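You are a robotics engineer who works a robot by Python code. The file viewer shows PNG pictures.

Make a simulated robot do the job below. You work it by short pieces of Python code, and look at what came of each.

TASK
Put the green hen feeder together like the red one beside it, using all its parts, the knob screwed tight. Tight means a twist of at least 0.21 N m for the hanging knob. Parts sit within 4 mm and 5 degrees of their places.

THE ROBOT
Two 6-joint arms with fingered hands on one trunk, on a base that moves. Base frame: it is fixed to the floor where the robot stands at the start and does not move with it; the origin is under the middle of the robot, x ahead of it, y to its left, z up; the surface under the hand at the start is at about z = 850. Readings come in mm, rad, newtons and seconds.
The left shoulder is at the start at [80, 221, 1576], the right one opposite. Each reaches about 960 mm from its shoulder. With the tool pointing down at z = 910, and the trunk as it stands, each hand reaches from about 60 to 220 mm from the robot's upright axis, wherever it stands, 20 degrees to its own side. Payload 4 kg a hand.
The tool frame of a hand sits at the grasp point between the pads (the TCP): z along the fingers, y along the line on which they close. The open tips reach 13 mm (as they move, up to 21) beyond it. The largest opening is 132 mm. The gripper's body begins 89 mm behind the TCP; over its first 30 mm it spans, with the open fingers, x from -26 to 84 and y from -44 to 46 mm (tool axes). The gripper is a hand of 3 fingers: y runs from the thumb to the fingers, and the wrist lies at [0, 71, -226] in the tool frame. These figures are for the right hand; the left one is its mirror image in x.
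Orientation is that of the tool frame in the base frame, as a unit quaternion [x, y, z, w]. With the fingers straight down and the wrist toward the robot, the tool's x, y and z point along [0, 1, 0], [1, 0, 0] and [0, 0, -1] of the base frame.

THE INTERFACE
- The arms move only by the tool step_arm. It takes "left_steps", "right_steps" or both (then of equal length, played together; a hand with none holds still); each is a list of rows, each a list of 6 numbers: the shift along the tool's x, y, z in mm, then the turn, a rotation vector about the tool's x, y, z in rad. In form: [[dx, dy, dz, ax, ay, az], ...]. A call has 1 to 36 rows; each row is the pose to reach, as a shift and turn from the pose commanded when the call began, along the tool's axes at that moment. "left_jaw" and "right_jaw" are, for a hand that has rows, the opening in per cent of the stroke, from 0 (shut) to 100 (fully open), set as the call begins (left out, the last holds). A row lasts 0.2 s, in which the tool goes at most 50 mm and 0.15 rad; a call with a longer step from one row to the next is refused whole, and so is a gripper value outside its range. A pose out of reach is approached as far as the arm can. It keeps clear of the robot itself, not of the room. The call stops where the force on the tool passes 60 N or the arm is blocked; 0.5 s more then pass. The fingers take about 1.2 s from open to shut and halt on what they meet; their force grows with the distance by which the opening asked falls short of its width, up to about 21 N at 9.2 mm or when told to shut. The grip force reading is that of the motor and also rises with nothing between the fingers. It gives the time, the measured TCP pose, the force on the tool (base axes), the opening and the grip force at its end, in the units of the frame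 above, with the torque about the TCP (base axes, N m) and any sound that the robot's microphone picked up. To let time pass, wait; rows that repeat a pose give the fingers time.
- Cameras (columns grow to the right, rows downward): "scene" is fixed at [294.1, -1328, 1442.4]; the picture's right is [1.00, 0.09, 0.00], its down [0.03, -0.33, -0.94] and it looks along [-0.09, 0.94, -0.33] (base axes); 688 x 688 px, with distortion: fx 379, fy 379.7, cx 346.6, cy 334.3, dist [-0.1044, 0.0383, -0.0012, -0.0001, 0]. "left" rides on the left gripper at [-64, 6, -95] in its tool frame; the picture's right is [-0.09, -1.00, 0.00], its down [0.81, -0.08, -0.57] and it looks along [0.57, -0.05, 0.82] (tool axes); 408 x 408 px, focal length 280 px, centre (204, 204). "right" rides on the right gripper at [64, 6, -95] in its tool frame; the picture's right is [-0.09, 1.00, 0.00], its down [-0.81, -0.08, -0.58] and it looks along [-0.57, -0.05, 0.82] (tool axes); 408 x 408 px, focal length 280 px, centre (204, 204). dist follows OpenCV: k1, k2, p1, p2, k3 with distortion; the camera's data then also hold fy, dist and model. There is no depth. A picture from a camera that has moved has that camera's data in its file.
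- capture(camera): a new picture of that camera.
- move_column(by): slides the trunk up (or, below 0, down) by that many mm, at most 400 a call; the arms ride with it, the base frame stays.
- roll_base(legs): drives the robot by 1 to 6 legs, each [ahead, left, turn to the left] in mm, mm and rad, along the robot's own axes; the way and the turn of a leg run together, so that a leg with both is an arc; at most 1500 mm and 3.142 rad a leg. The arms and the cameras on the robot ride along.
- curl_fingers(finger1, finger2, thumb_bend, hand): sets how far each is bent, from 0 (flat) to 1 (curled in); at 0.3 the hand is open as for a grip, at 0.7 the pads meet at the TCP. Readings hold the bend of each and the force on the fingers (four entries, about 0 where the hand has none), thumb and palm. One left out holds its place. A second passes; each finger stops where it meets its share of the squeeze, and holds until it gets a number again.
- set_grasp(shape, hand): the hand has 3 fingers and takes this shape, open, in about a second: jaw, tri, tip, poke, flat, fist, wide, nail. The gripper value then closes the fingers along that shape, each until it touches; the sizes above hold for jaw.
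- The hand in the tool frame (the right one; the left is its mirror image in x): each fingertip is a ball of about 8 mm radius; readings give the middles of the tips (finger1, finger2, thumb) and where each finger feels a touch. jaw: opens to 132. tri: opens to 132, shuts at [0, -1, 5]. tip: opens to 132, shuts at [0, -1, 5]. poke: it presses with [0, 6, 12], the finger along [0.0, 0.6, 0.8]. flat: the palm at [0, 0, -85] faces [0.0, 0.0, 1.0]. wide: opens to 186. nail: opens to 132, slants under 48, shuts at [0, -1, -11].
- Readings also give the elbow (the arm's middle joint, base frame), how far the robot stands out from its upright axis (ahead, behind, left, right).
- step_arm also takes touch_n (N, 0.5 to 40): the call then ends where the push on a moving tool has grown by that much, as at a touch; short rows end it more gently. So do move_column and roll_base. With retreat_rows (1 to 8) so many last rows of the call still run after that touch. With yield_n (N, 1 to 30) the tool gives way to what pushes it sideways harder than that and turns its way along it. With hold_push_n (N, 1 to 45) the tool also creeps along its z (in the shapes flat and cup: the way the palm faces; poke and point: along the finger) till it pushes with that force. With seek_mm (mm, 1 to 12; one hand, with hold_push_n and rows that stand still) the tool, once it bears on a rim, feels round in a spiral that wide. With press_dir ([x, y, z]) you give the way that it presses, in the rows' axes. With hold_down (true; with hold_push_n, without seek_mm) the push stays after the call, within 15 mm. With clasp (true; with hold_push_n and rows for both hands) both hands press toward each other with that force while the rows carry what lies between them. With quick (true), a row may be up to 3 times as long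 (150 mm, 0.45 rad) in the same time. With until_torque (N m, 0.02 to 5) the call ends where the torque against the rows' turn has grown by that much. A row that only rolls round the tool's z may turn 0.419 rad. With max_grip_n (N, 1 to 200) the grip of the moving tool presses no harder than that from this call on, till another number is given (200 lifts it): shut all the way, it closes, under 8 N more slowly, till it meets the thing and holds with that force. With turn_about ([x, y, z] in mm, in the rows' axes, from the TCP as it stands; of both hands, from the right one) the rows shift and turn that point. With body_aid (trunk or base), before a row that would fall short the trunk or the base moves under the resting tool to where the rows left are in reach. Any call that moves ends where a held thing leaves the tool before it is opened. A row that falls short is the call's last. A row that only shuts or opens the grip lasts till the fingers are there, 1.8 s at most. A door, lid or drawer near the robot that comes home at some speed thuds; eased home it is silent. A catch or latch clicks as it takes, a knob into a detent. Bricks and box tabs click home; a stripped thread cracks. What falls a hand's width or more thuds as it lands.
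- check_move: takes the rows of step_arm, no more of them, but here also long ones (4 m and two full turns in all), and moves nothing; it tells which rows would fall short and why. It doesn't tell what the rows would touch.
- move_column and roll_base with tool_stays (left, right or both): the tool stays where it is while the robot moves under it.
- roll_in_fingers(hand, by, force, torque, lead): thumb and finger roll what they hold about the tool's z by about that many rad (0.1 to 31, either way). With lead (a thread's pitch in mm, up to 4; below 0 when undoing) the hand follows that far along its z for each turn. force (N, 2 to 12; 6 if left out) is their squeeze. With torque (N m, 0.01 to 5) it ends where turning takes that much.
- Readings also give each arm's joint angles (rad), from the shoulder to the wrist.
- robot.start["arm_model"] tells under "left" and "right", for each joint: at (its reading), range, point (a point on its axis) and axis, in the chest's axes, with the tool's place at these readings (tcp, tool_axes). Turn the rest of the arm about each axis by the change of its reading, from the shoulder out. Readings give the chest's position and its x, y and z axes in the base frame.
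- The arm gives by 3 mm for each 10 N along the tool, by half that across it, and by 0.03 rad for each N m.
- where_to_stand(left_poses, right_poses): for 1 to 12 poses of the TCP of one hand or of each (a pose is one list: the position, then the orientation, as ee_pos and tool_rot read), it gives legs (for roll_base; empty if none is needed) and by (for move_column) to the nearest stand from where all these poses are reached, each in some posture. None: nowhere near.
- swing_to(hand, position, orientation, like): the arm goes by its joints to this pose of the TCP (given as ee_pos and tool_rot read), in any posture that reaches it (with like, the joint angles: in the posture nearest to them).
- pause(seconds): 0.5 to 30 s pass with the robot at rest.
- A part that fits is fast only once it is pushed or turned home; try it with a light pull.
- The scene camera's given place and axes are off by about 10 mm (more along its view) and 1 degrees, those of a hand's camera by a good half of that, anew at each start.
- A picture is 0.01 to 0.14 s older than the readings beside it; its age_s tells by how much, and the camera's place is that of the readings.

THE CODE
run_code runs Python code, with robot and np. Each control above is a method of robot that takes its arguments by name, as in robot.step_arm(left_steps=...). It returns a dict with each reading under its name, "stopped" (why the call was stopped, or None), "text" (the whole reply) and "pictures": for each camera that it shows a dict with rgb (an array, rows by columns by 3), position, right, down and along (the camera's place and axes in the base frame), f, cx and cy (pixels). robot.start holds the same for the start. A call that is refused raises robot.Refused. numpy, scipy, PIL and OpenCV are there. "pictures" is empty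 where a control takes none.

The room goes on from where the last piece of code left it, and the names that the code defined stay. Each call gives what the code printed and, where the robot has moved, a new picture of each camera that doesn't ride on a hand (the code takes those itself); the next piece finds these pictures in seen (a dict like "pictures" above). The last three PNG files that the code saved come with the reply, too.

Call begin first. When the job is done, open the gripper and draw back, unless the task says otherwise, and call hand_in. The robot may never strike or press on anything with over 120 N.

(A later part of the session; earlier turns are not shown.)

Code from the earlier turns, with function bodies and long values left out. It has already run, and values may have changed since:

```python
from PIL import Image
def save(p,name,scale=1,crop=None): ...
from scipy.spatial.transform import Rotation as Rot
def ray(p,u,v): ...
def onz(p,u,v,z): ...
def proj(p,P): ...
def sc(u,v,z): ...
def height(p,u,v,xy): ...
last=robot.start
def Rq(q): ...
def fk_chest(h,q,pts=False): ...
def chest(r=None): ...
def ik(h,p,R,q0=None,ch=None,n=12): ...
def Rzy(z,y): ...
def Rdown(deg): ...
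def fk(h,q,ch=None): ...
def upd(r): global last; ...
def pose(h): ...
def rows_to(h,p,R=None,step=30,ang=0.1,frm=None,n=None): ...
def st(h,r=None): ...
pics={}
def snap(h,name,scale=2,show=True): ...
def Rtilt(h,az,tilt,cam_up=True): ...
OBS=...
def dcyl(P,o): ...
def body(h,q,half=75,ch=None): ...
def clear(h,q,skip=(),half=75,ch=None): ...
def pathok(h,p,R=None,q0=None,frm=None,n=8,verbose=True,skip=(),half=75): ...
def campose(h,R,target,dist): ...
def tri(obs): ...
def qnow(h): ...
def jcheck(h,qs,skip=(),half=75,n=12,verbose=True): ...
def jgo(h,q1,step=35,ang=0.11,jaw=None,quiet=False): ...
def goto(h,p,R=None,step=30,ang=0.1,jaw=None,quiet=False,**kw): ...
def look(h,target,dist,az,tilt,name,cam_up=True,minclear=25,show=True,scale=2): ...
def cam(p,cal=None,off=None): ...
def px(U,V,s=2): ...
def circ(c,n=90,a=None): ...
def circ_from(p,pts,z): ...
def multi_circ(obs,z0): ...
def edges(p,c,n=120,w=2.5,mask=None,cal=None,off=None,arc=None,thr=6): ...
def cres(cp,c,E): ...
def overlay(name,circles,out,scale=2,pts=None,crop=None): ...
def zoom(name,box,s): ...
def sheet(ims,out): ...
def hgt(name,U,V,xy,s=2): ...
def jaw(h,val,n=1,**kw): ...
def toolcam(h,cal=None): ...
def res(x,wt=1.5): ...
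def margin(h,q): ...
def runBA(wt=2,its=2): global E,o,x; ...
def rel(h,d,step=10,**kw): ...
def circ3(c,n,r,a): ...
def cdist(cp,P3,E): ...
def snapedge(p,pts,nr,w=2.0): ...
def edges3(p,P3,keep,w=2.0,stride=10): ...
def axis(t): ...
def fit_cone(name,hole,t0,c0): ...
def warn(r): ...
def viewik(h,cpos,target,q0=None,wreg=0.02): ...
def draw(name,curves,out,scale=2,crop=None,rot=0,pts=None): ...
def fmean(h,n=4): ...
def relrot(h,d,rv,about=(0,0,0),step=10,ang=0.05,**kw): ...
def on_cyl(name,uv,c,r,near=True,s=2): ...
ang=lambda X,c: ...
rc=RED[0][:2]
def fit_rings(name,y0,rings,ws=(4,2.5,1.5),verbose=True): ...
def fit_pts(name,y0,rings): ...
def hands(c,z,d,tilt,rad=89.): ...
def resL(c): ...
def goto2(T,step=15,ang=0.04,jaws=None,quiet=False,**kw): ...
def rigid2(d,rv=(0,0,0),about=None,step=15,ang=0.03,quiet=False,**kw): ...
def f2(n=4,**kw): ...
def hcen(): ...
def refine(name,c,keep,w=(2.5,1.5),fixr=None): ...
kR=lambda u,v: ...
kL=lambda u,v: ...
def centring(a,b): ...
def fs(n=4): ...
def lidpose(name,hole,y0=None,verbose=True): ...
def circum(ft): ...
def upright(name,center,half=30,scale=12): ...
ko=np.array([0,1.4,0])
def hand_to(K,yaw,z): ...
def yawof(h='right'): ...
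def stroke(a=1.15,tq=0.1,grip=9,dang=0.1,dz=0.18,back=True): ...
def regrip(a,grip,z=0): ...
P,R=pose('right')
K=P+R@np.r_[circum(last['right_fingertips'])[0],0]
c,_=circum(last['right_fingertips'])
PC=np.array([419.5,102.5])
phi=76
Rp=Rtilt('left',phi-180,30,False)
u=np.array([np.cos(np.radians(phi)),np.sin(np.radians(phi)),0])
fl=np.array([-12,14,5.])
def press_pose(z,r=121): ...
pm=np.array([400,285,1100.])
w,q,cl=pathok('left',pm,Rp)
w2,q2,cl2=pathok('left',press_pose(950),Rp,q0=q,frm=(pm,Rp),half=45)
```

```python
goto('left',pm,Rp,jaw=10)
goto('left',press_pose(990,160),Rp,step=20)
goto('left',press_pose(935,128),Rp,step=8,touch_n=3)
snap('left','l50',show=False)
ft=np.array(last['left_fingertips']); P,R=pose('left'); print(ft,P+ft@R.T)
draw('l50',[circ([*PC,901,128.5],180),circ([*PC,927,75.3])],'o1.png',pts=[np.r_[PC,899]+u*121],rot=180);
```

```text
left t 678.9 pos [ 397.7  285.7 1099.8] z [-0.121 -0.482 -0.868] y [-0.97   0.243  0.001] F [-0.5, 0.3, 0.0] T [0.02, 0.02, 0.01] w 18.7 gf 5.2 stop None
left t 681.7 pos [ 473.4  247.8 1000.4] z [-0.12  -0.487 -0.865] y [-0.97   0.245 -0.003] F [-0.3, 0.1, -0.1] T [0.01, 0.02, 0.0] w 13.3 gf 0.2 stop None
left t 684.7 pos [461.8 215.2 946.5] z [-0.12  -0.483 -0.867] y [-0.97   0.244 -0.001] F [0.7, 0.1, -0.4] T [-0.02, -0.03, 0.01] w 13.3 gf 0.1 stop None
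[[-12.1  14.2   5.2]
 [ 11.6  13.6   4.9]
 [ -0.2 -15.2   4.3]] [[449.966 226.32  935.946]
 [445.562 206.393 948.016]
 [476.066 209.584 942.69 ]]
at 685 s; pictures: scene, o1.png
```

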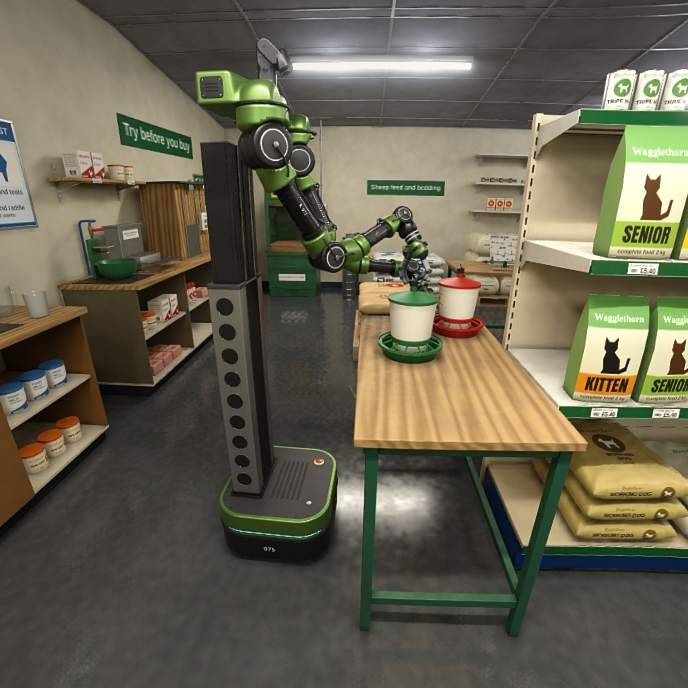

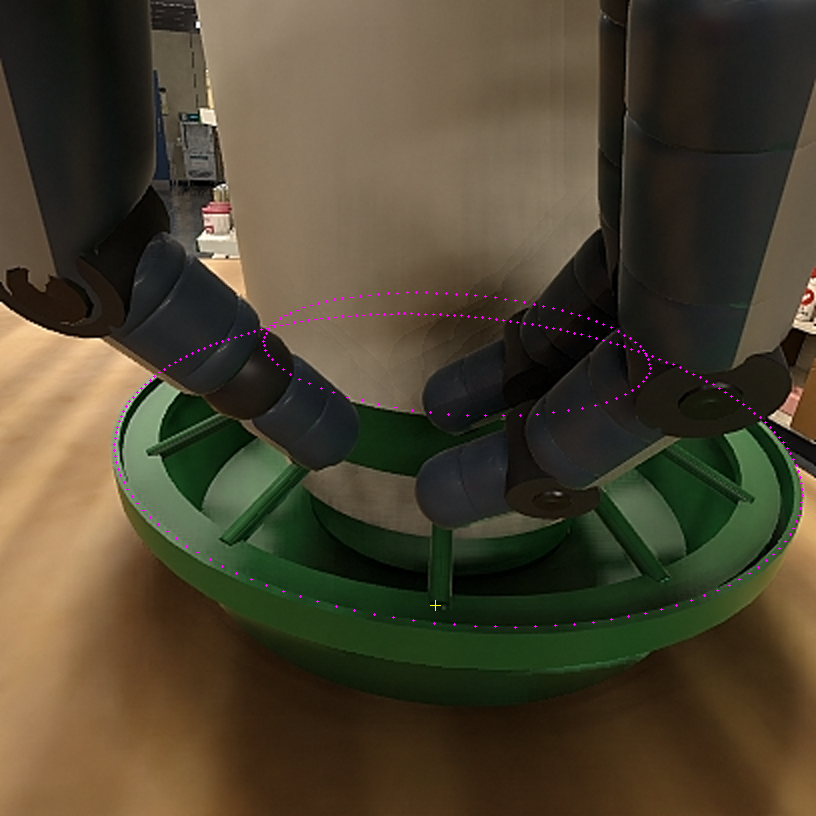

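```python
u=np.array([np.cos(np.radians(70.5)),np.sin(np.radians(70.5)),0])
goto('left',press_pose(915,120.5),Rp,step=5,touch_n=3)
r=rel('left',[0,0,-14],step=0.8,touch_n=2.5); F=fmean('left')
for i in range(6):
    if F[2]>7: break
    rel('left',[0,0,-0.8],quiet=True); F=fmean('left',3)
ft=np.array(last['left_fingertips']); P,R=pose('left'); print(P+ft@R.T,last.get('left_touch'))
snap('left','l51',show=False); Image.fromarray(pics['l51']['rgb']).rotate(180).resize((816,816),Image.BICUBIC).save('z1.png')
```

```text
left t 686.4 pos [469.7 204.9 924.7] z [-0.12  -0.485 -0.866] y [-0.972  0.236  0.002] F [-0.5, -0.3, 0.6] T [-0.04, -0.01, -0.01] w 13.3 gf 0.1 stop None
  >> stopped in row 12 (left hand): the force on the tool changed by as much as was asked; the commanded pose now lies on the row's line, as far along as the tool got
left t 689.2 pos [470.5 206.1 918.7] z [-0.12  -0.485 -0.866] y [-0.972  0.236  0.002] F [0.2, 0.0, 2.2] T [0.02, -0.02, 0.02] w 13.3 gf 0.1 stop stopped in row 12 (left hand): the force on the tool changed by as much as was asked; the commanded pose now lies on the row's line, as far along as the tool got
left Fmean [0.17, 0.32, 1.63] T [0.02, 0.0, -0.02] w 13.3 ff [1.5, 0.0, 0.0, 0.0, 0.0, 0.0]
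left Fmean [0.71, 0.33, 2.98] T [0.03, 0.04, 0.0] w 13.3 ff [2.7, 0.0, 0.1, 0.0, 0.0, 0.1]
left Fmean [0.1, -0.47, 6.07] T [0.02, 0.06, -0.01] w 12.9 ff [6.3, 0.0, 0.0, 0.1, 0.0, 0.1]
left Fmean [-0.75, -0.49, 7.1] T [0.07, 0.09, 0.02] w 13.2 ff [8.2, 0.0, 0.1, 0.1, 0.0, 0.1]
[[458.957 216.062 908.975]
 [455.051 196.343 920.786]
 [485.502 199.816 915.335]] [[-16.4, 13.7, 14.0], None, None]
at 694 s; pictures: scene, z1.png
```

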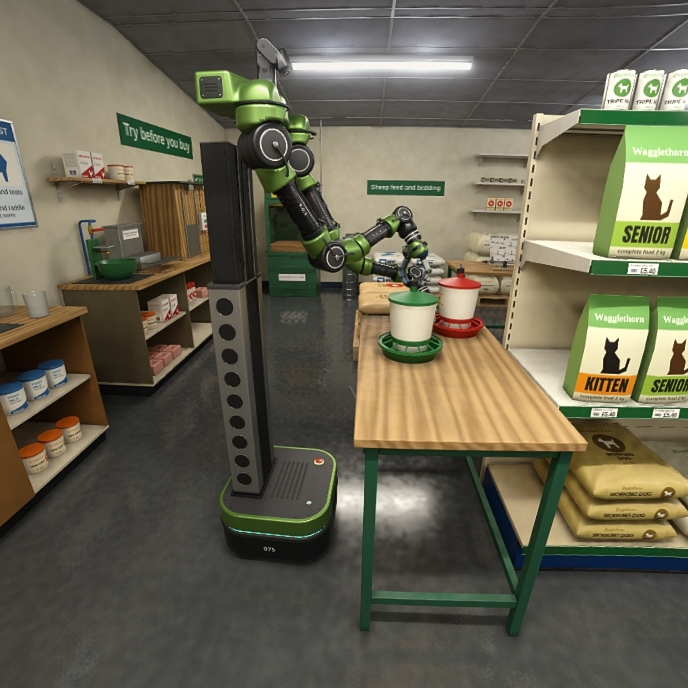

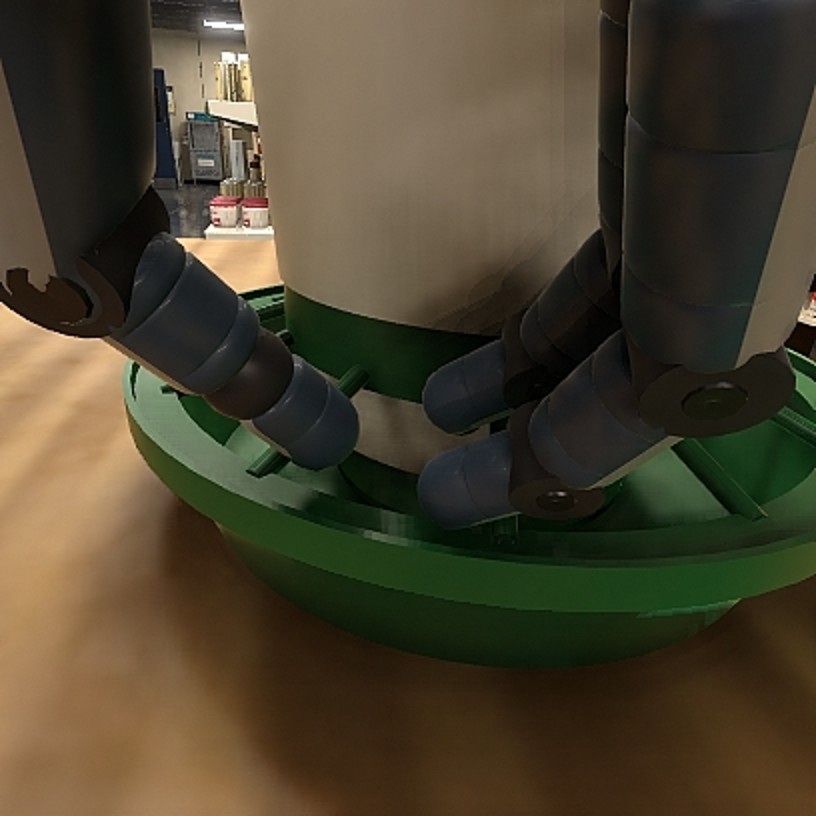

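```python
a=np.radians(196-yawof()); n=int(np.ceil(a/0.15)); sh=Rot.from_rotvec([0,0,-a]).apply(np.r_[c-ko[:2],0])*0.7
r=upd(robot.step_arm(right_steps=[list(map(float,np.r_[sh*(i+1)/n,0,0,-a*(i+1)/n])) for i in range(n)],turn_about=[float(c[0]),float(c[1]),0])); warn(r)
def tz(n=5):
    T=[]
    for i in range(n):
        r=upd(robot.step_arm(right_steps=[[0]*6])); T.append(r['right_ft_torque'])
    return np.mean(T,0)
T0=tz(6); print('T0',T0)
jaw('right',0,n=4,max_grip_n=200); c,_=circum(last['right_fingertips']); print(c,last['right_mean force'],last['left_mean force'])
snap('right','r65',show=False)
y0=yawof()
for i in range(8):
    r=upd(robot.step_arm(right_steps=[[0,0,0.01*(k+1),0,0,0.02*(k+1)] for k in range(4)],turn_about=[float(c[0]),float(c[1]),0])); warn(r)
    T1=r['right_ft_torque']; T=tz(2)
    print('turn %.2f'%np.radians(y0-yawof()),'Tend',T1,'T',T,'F',last['right_mean force'],'LF',last['left_mean force'],'gf',last['right_grip_force'])
    if max(T[2],T1[2])-T0[2]>0.27: break
snap('right','r66',show=False); snap('left','l52',show=False)
sheet([zoom('r65',(110,120,280,270),5),zoom('r66',(110,120,280,270),5)],'z1.png')
sheet([zoom('l51',(0,40,408,280),2).rotate(180),zoom('l52',(0,40,408,280),2).rotate(180)],'z2.png')
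```

```text
T0 [-0.005 -0.023 -0.015]
right w 22.2 gf 20.5 tips [[11.8, 18.5, 5.3], [-12.1, 20.1, 4.9], [-0.3, -18.4, 3.9]] ff [8.8, 9.5, 0.1, 0.0, 20.6, 0.1] bend [0.64, 0.63, 0.64]
[-1.28  2.36] [1.49, 0.19, -0.04] [-1.38, -0.55, 8.34]
turn 0.07 Tend [0.01, 0.01, 0.18] T [-0.03   0.035  0.17 ] F [0.94, 0.45, 0.09] LF [-1.51, -0.47, 8.77] gf 21.2
turn 0.15 Tend [0.0, 0.07, 0.24] T [0.    0.025 0.205] F [-0.78, 0.25, -0.45] LF [-1.35, -0.87, 7.88] gf 21.0
turn 0.24 Tend [0.01, 0.02, 0.2] T [0.015 0.035 0.24 ] F [0.3, -0.1, -0.13] LF [0.22, -0.55, 7.99] gf 21.0
turn 0.31 Tend [0.04, 0.06, 0.23] T [-0.005  0.025  0.245] F [0.29, 0.13, -0.28] LF [0.17, -0.42, 8.26] gf 20.5
turn 0.39 Tend [-0.02, 0.04, 0.25] T [0.005 0.03  0.265] F [-0.59, 0.52, -0.51] LF [0.74, -0.91, 7.64] gf 21.2
at 710 s; pictures: scene, z1.png, z2.png
```

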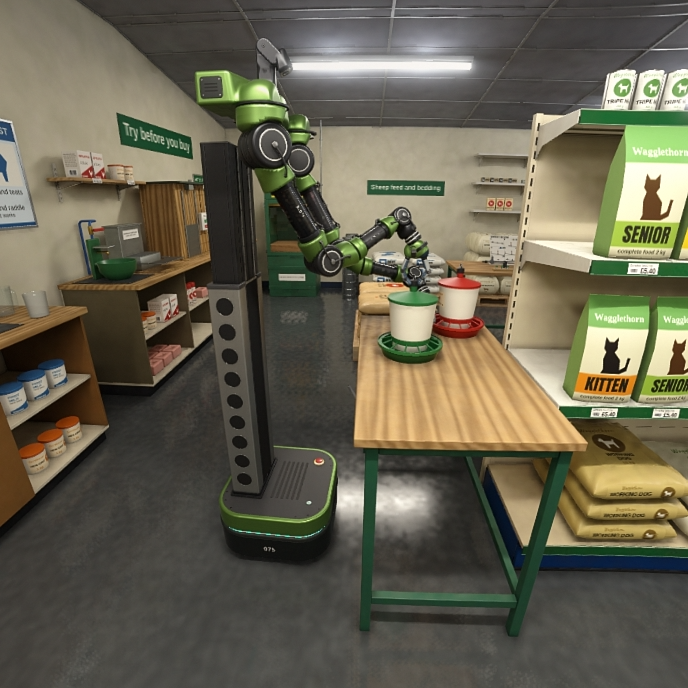

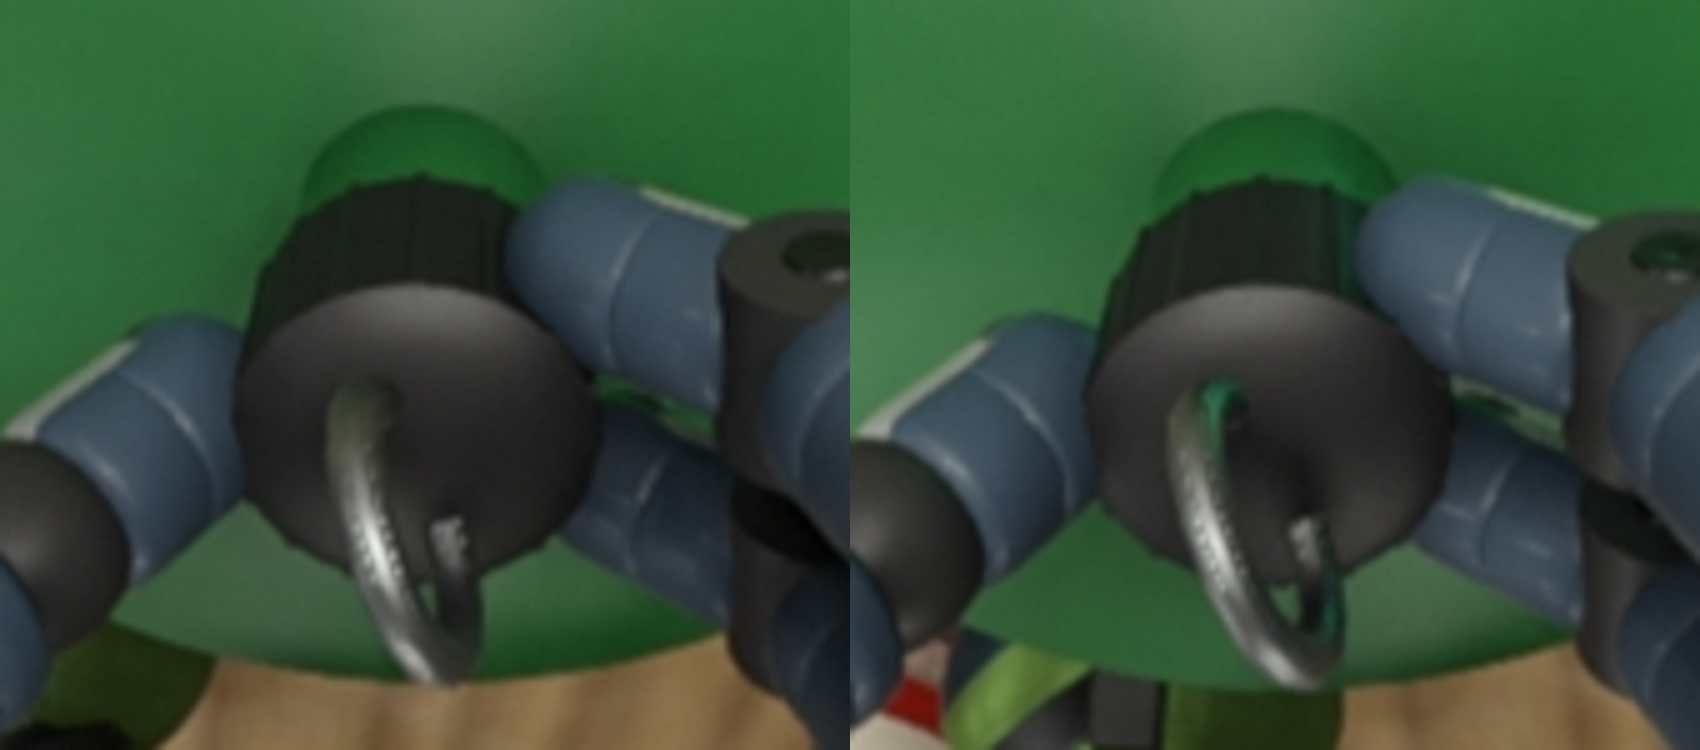

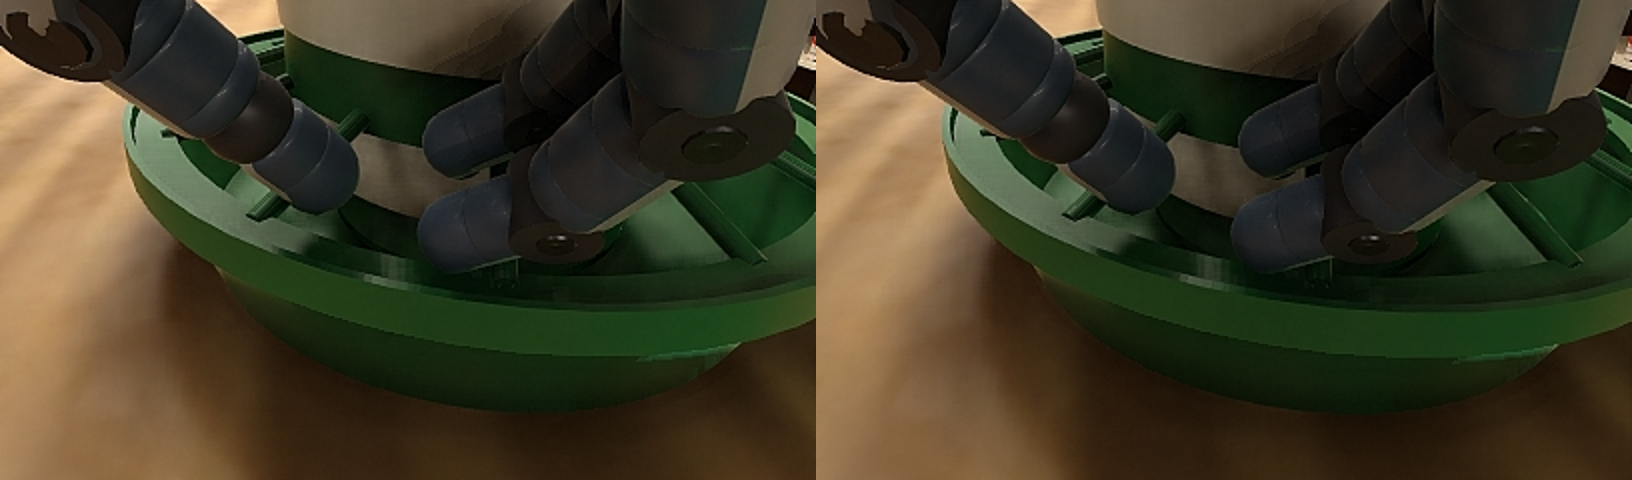

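```python
for i in range(2):
    r=upd(robot.step_arm(right_steps=[[0,0,0.005*(k+1),0,0,0.02*(k+1)] for k in range(4)],turn_about=[float(c[0]),float(c[1]),0])); warn(r)
    T=tz(4); print('turn %.2f'%np.radians(y0-yawof()),'Tend',r['right_ft_torque'],'T',T,'F',last['right_mean force'],'LF',last['left_mean force'])
    if T[2]>0.3: break
print('mean torque',tz(8))
snap('right','r67',show=False); snap('left','l53',show=False)
sheet([zoom('r67',(110,120,280,270),4),zoom('l53',(0,40,408,280),2).rotate(180)],'z1.png')
```

```text
turn 0.47 Tend [-0.02, -0.01, 0.31] T [ 0.022 -0.007  0.285] F [-0.9, 0.46, -0.21] LF [0.26, -0.92, 8.42]
turn 0.55 Tend [0.03, 0.0, 0.26] T [0.02  0.013 0.205] F [-1.84, 0.07, -0.28] LF [1.7, -0.15, 7.73]
mean torque [ 0.013 -0.     0.147]
at 718 s; pictures: scene, z1.png
```

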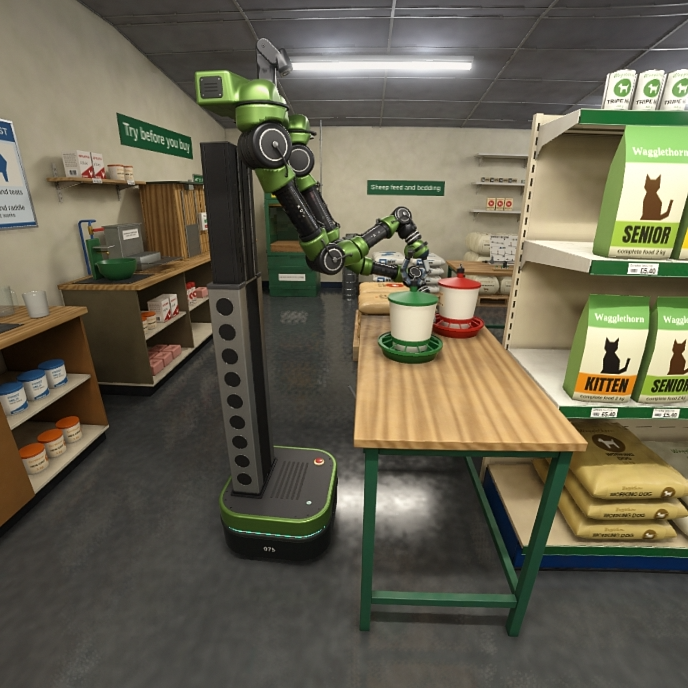

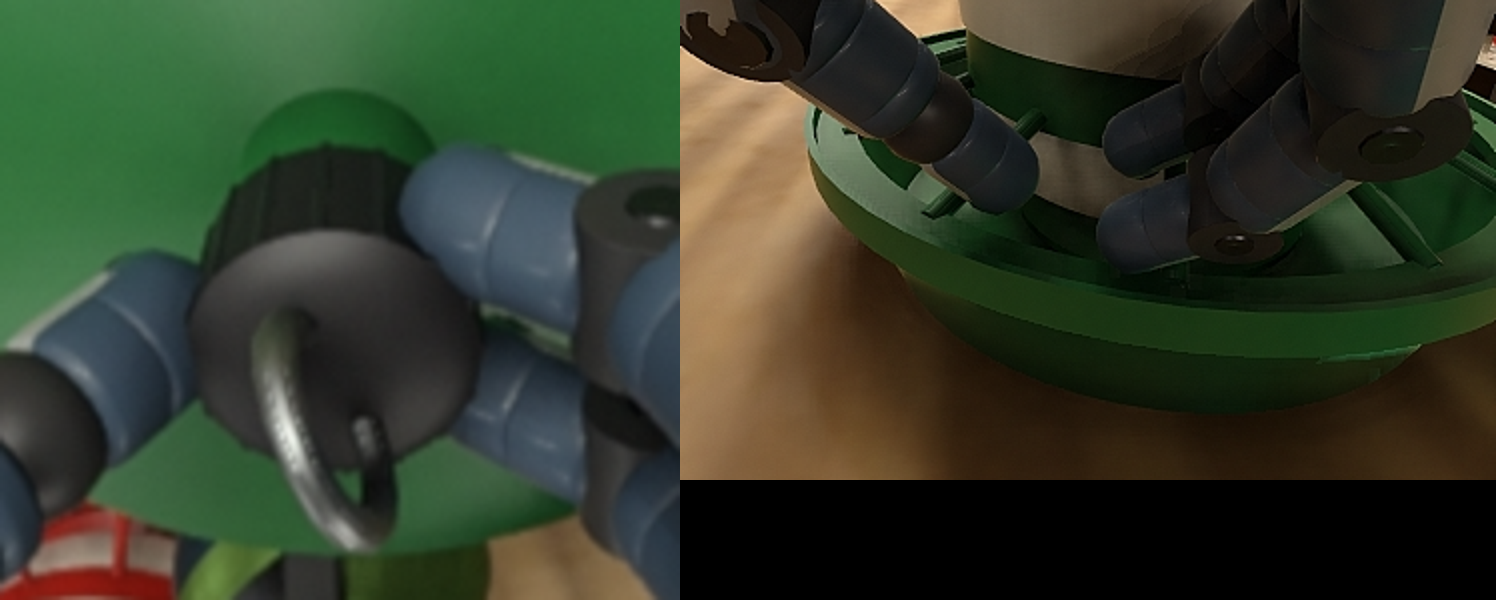

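```python
print([l for l in last['text'].split('\n') if not l.startswith(('left','right','chest','trunk','robot','stands'))])
rel('right',[-0.7,0,0],quiet=True)
print('start',tz(3)); y1=yawof()
for i in range(5):
    r=upd(robot.step_arm(right_steps=[[0,0,0,0,0,0.01],[0,0,0,0,0,0.02]],turn_about=[float(c[0]),float(c[1]),0])); warn(r)
    T=tz(2); print('step',i+1,'turn %.3f'%np.radians(y1-yawof()),'Tend',r['right_ft_torque'],'T',T,'F',last['right_mean force'],'LF',last['left_mean force'])
    if T[2]>0.26: break
```

```text
['t: 718.2']
start [ 0.013 -0.017  0.083]
step 1 turn 0.020 Tend [-0.02, -0.04, 0.23] T [-0.045  0.01   0.19 ] F [0.47, 0.31, -0.13] LF [-0.25, 0.02, 8.21]
step 2 turn 0.037 Tend [-0.02, -0.01, 0.21] T [-0.01   0.025  0.26 ] F [-1.8, 0.96, -2.13] LF [0.0, -0.6, 7.04]
step 3 turn 0.052 Tend [-0.05, 0.04, 0.28] T [0.02 0.03 0.29] F [-2.89, 2.31, -1.58] LF [0.65, -0.91, 7.91]
at 725 s; pictures: scene
```

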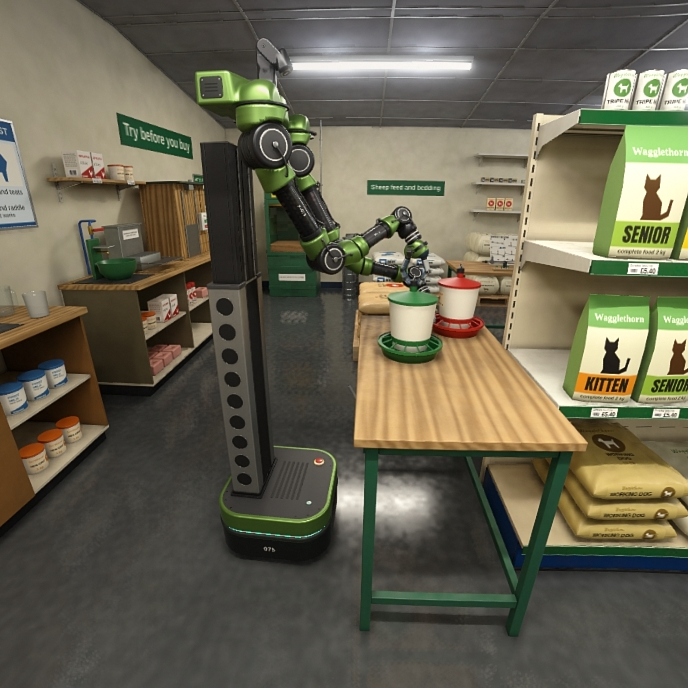

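```python
r=upd(robot.step_arm(right_steps=[[0,0,0,0,0,-0.02]],turn_about=[float(c[0]),float(c[1]),0])); warn(r)
jaw('right',50,n=3)
rel('right',[0,0,75],step=10,touch_n=4)
rel('left',[0,0,20],step=4)
goto('left',press_pose(985,190),Rp,step=15)
goto('left',[400,330,1110],Rp,jaw=100)
P,R=pose('right'); pathok('right',[400,-120,1200],Rdown(160)); goto('right',[400,-120,1200],Rdown(160),jaw=100)
snap('left','l54',show=False); snap('right','r68',show=False)
sheet([zoom('l54',(0,0,408,408),2).rotate(180),zoom('r68',(0,0,408,408),2).rotate(180)],'z1.png')
```

```text
right w 66.2 gf 0.1 tips [[11.6, 40.7, 4.6], [-11.6, 41.3, 5.0], [-0.6, -42.4, 4.6]] ff [0.0, 0.0, 0.0, 0.0, 0.0, 0.0] bend [0.5, 0.5, 0.51]
right t 731.3 pos [ 422.3  105.1 1217. ] z [-0.004  0.002 -1.   ] y [-0.95   0.313  0.004] F [0.0, 0.3, -0.2] T [0.0, 0.0, -0.03] w 66.2 gf 0.1 stop None
left t 733.0 pos [470.9 203.5 936.7] z [-0.119 -0.485 -0.866] y [-0.972  0.235  0.003] F [0.4, 0.3, 0.4] T [-0.01, -0.02, -0.01] w 13.1 gf 0.0 stop None
left t 734.8 pos [495.  273.1 993.5] z [-0.121 -0.486 -0.865] y [-0.97   0.243 -0.001] F [1.1, -1.1, -0.5] T [0.04, 0.03, 0.01] w 13.1 gf 0.1 stop None
left t 736.6 pos [ 401.9  328.1 1111.1] z [-0.121 -0.486 -0.865] y [-0.97   0.243 -0.001] F [0.1, 0.5, -0.3] T [-0.02, -0.04, 0.0] w 131.5 gf 0.1 stop None
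path err 0.0 jump 0.07 clear (53, 'rod') q [-0.323  0.219  0.     2.122 -0.416 -1.745 -2.671]
right t 739.0 pos [ 399.6 -120.2 1201.8] z [ 0.003 -0.    -1.   ] y [-0.938  0.348 -0.003] F [-0.2, -0.7, 0.0] T [-0.04, 0.01, 0.0] w 130.9 gf 0.0 stop None
at 739 s; pictures: scene, z1.png
```

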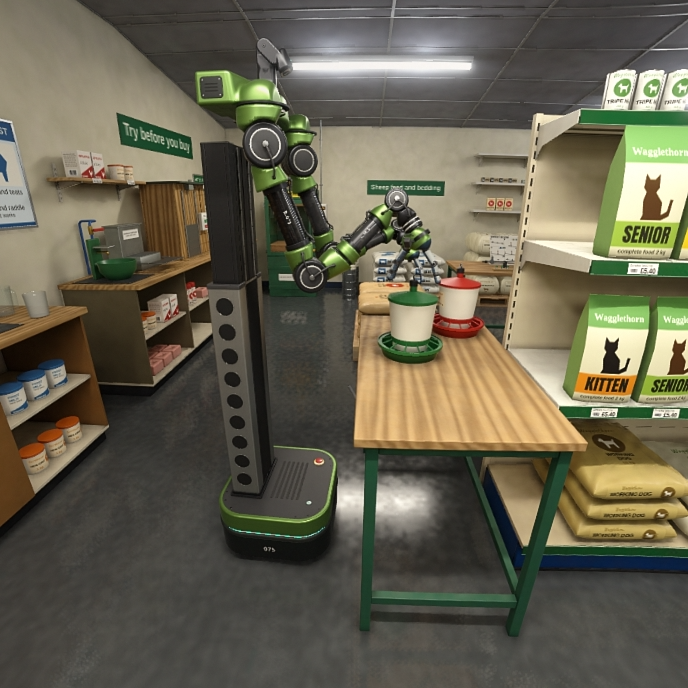

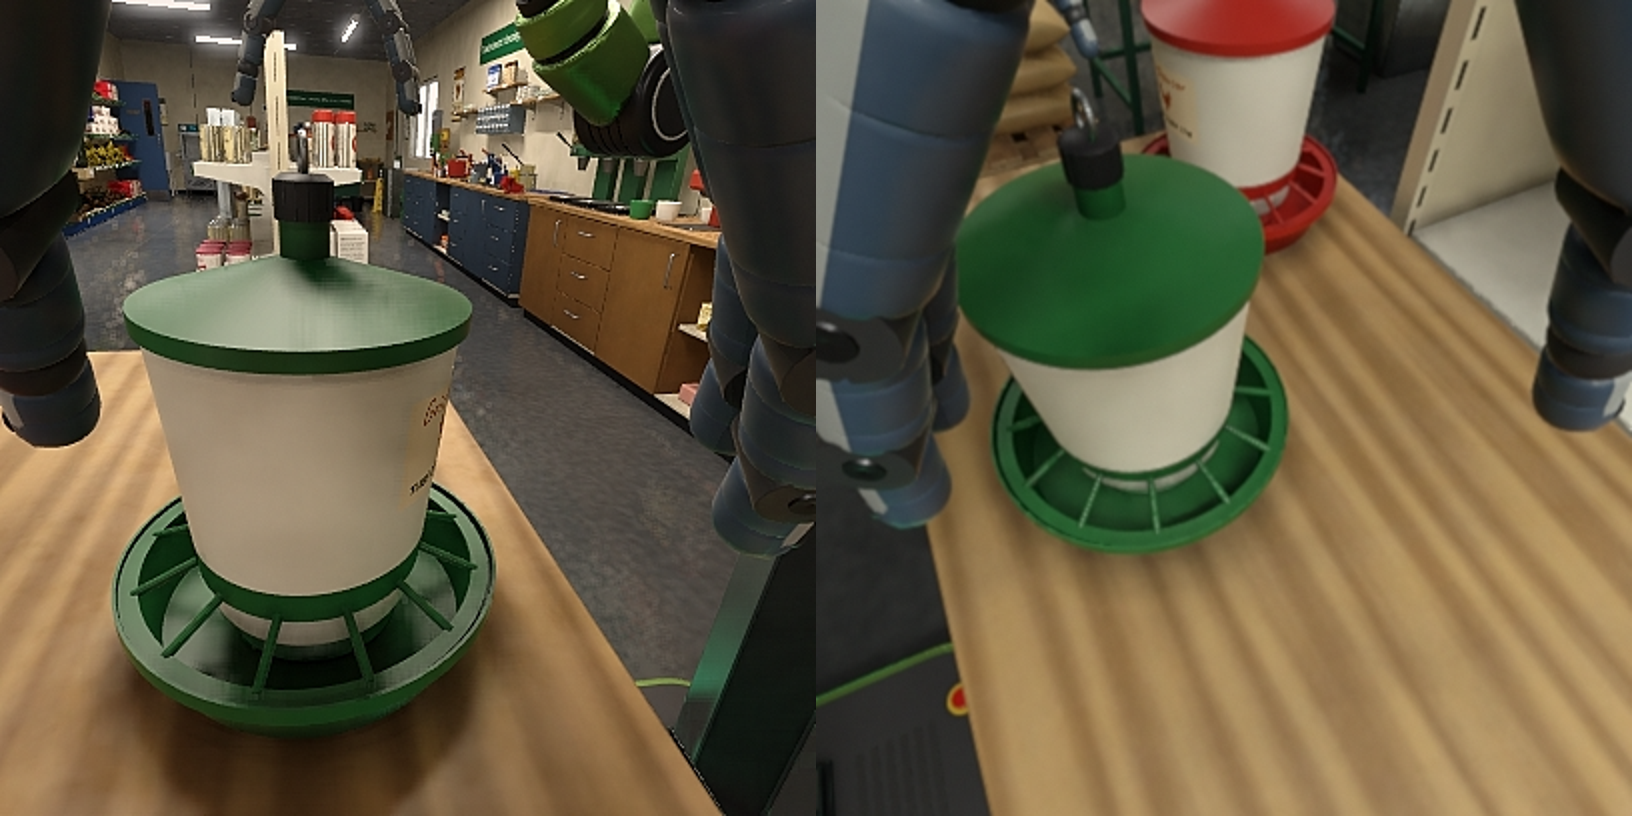

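```python
q=viewik('left',np.array([130,330,1150.]),[530,240,1010],q0=[0.8,-0.2,0,2.0,1.3,-1.6,0.6]); cl=jcheck('left',[q])
P,R=pose('left'); pathok('left',P+[-60,30,30],R); goto('left',P+[-60,30,30],R)
R=Rtilt('right',58,85,True); p=campose('right',R,[480,180,1020],520); print(p)
qr=viewik('right',np.array([330,-290,1130.]),[500,220,1020],q0=qnow('right')); cl=jcheck('right',[qr])
if cl[0]>40: jgo('right',qr)
upd(robot.pause(seconds=2))
snap('right','r69',show=False); snap('left','l55',show=False)
pc=circ_from(pics['l54'],[(816-112,816-590),(816-496,816-570),(816-300,816-706),(816-160,816-665),(816-440,816-670)],901); print('green pan',pc)
print('label',on_cyl('l54',(816-410,816-491),pc,82),'(left end of the text)')
sheet([upright('r69',[*pc[:2],1010],180,2),upright('r69',[*rc,1010],180,2)],'z1.png')
Image.fromarray(pics['r69']['rgb']).rotate(180).resize((816,816),Image.BICUBIC).save('z2.png')
print('red now',proj(cam(pics['r69']),[[*rc,1147]]))
```

```text
q [ 1.001 -0.33   0.     1.453  1.743 -1.927 -0.488] campos err [ 43.  -1. -21.] dir err 0.02787007562559752 tcp [ 281.  305. 1097.]
jclear (56, 'hopper')
path err 0.0 jump 0.03 clear (86, 'red2') q [ 0.661  0.189  0.     1.866  0.863 -1.801  2.752]
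left t 740.1 pos [ 341.1  358.6 1141.5] z [-0.121 -0.485 -0.866] y [-0.97   0.241  0.001] F [0.6, -0.6, -0.4] T [0.01, -0.02, -0.01] w 131.5 gf 0.1 stop None
[ 332.729  -93.43  1280.432]
q [ 0.307  0.039  0.     1.885  0.528 -1.579 -2.502] campos err [0. 0. 0.] dir err 0.00013126122077333196 tcp [ 365. -183. 1106.]
jclear (137, 'hopper')
right t 742.7 pos [ 365.8 -185.4 1107.3] z [-0.099  0.782 -0.615] y [-0.781  0.322  0.535] F [0.5, -0.2, 0.4] T [0.02, 0.01, 0.01] w 131.0 gf 0.1 stop None
  q [ 0.307  0.04   0.     1.885  0.527 -1.583 -2.499] want [ 0.307  0.039  0.     1.885  0.528 -1.579 -2.502]
green pan [417.891 103.136 901.    129.332]
label (np.float64(983.2), np.float64(131.6)) (left end of the text)
r69 right is [ 0.971 -0.238  0.   ]
r69 right is [ 0.904 -0.427  0.   ]
red now [[211.967 271.216]]
at 745 s; pictures: scene, z1.png, z2.png
```

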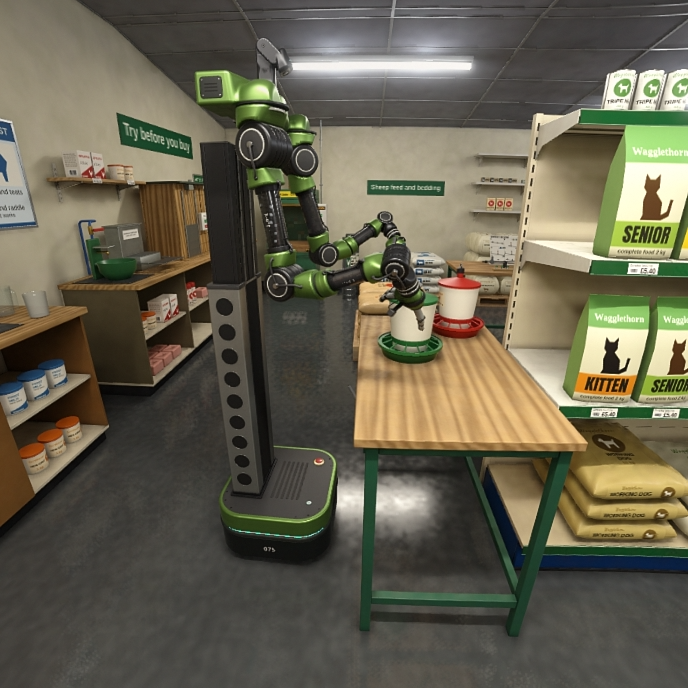

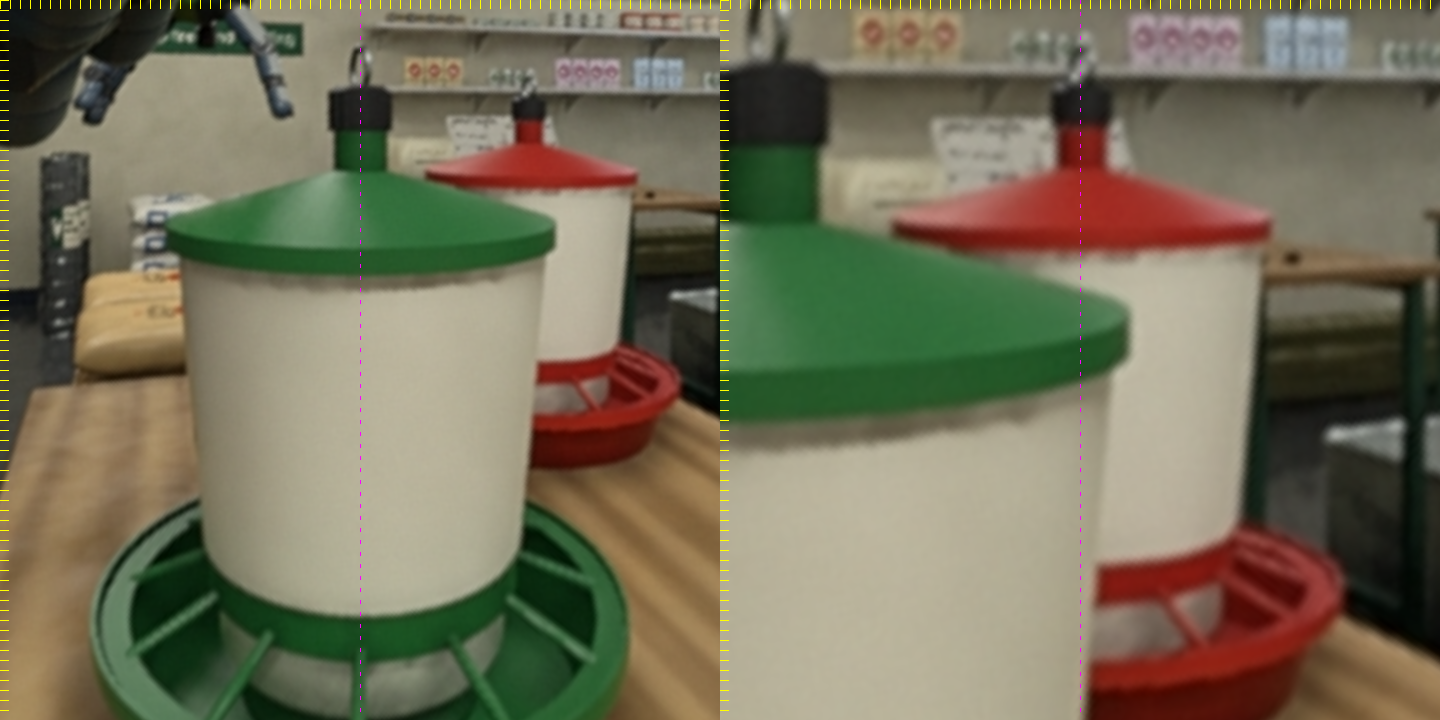

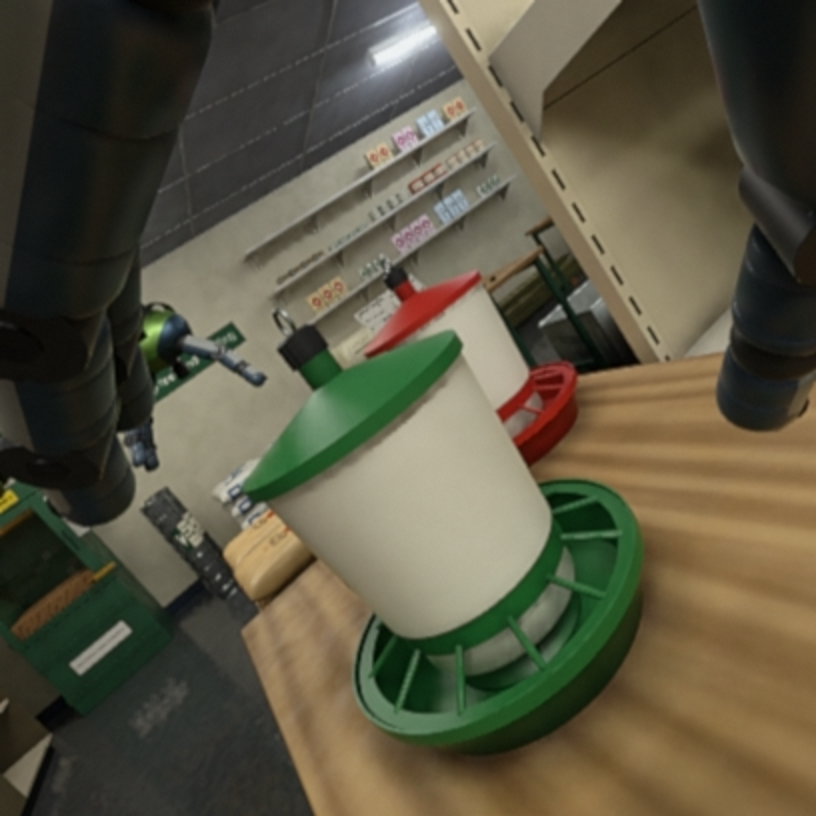

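Request:
hand_in()

```text
Handed in.
```

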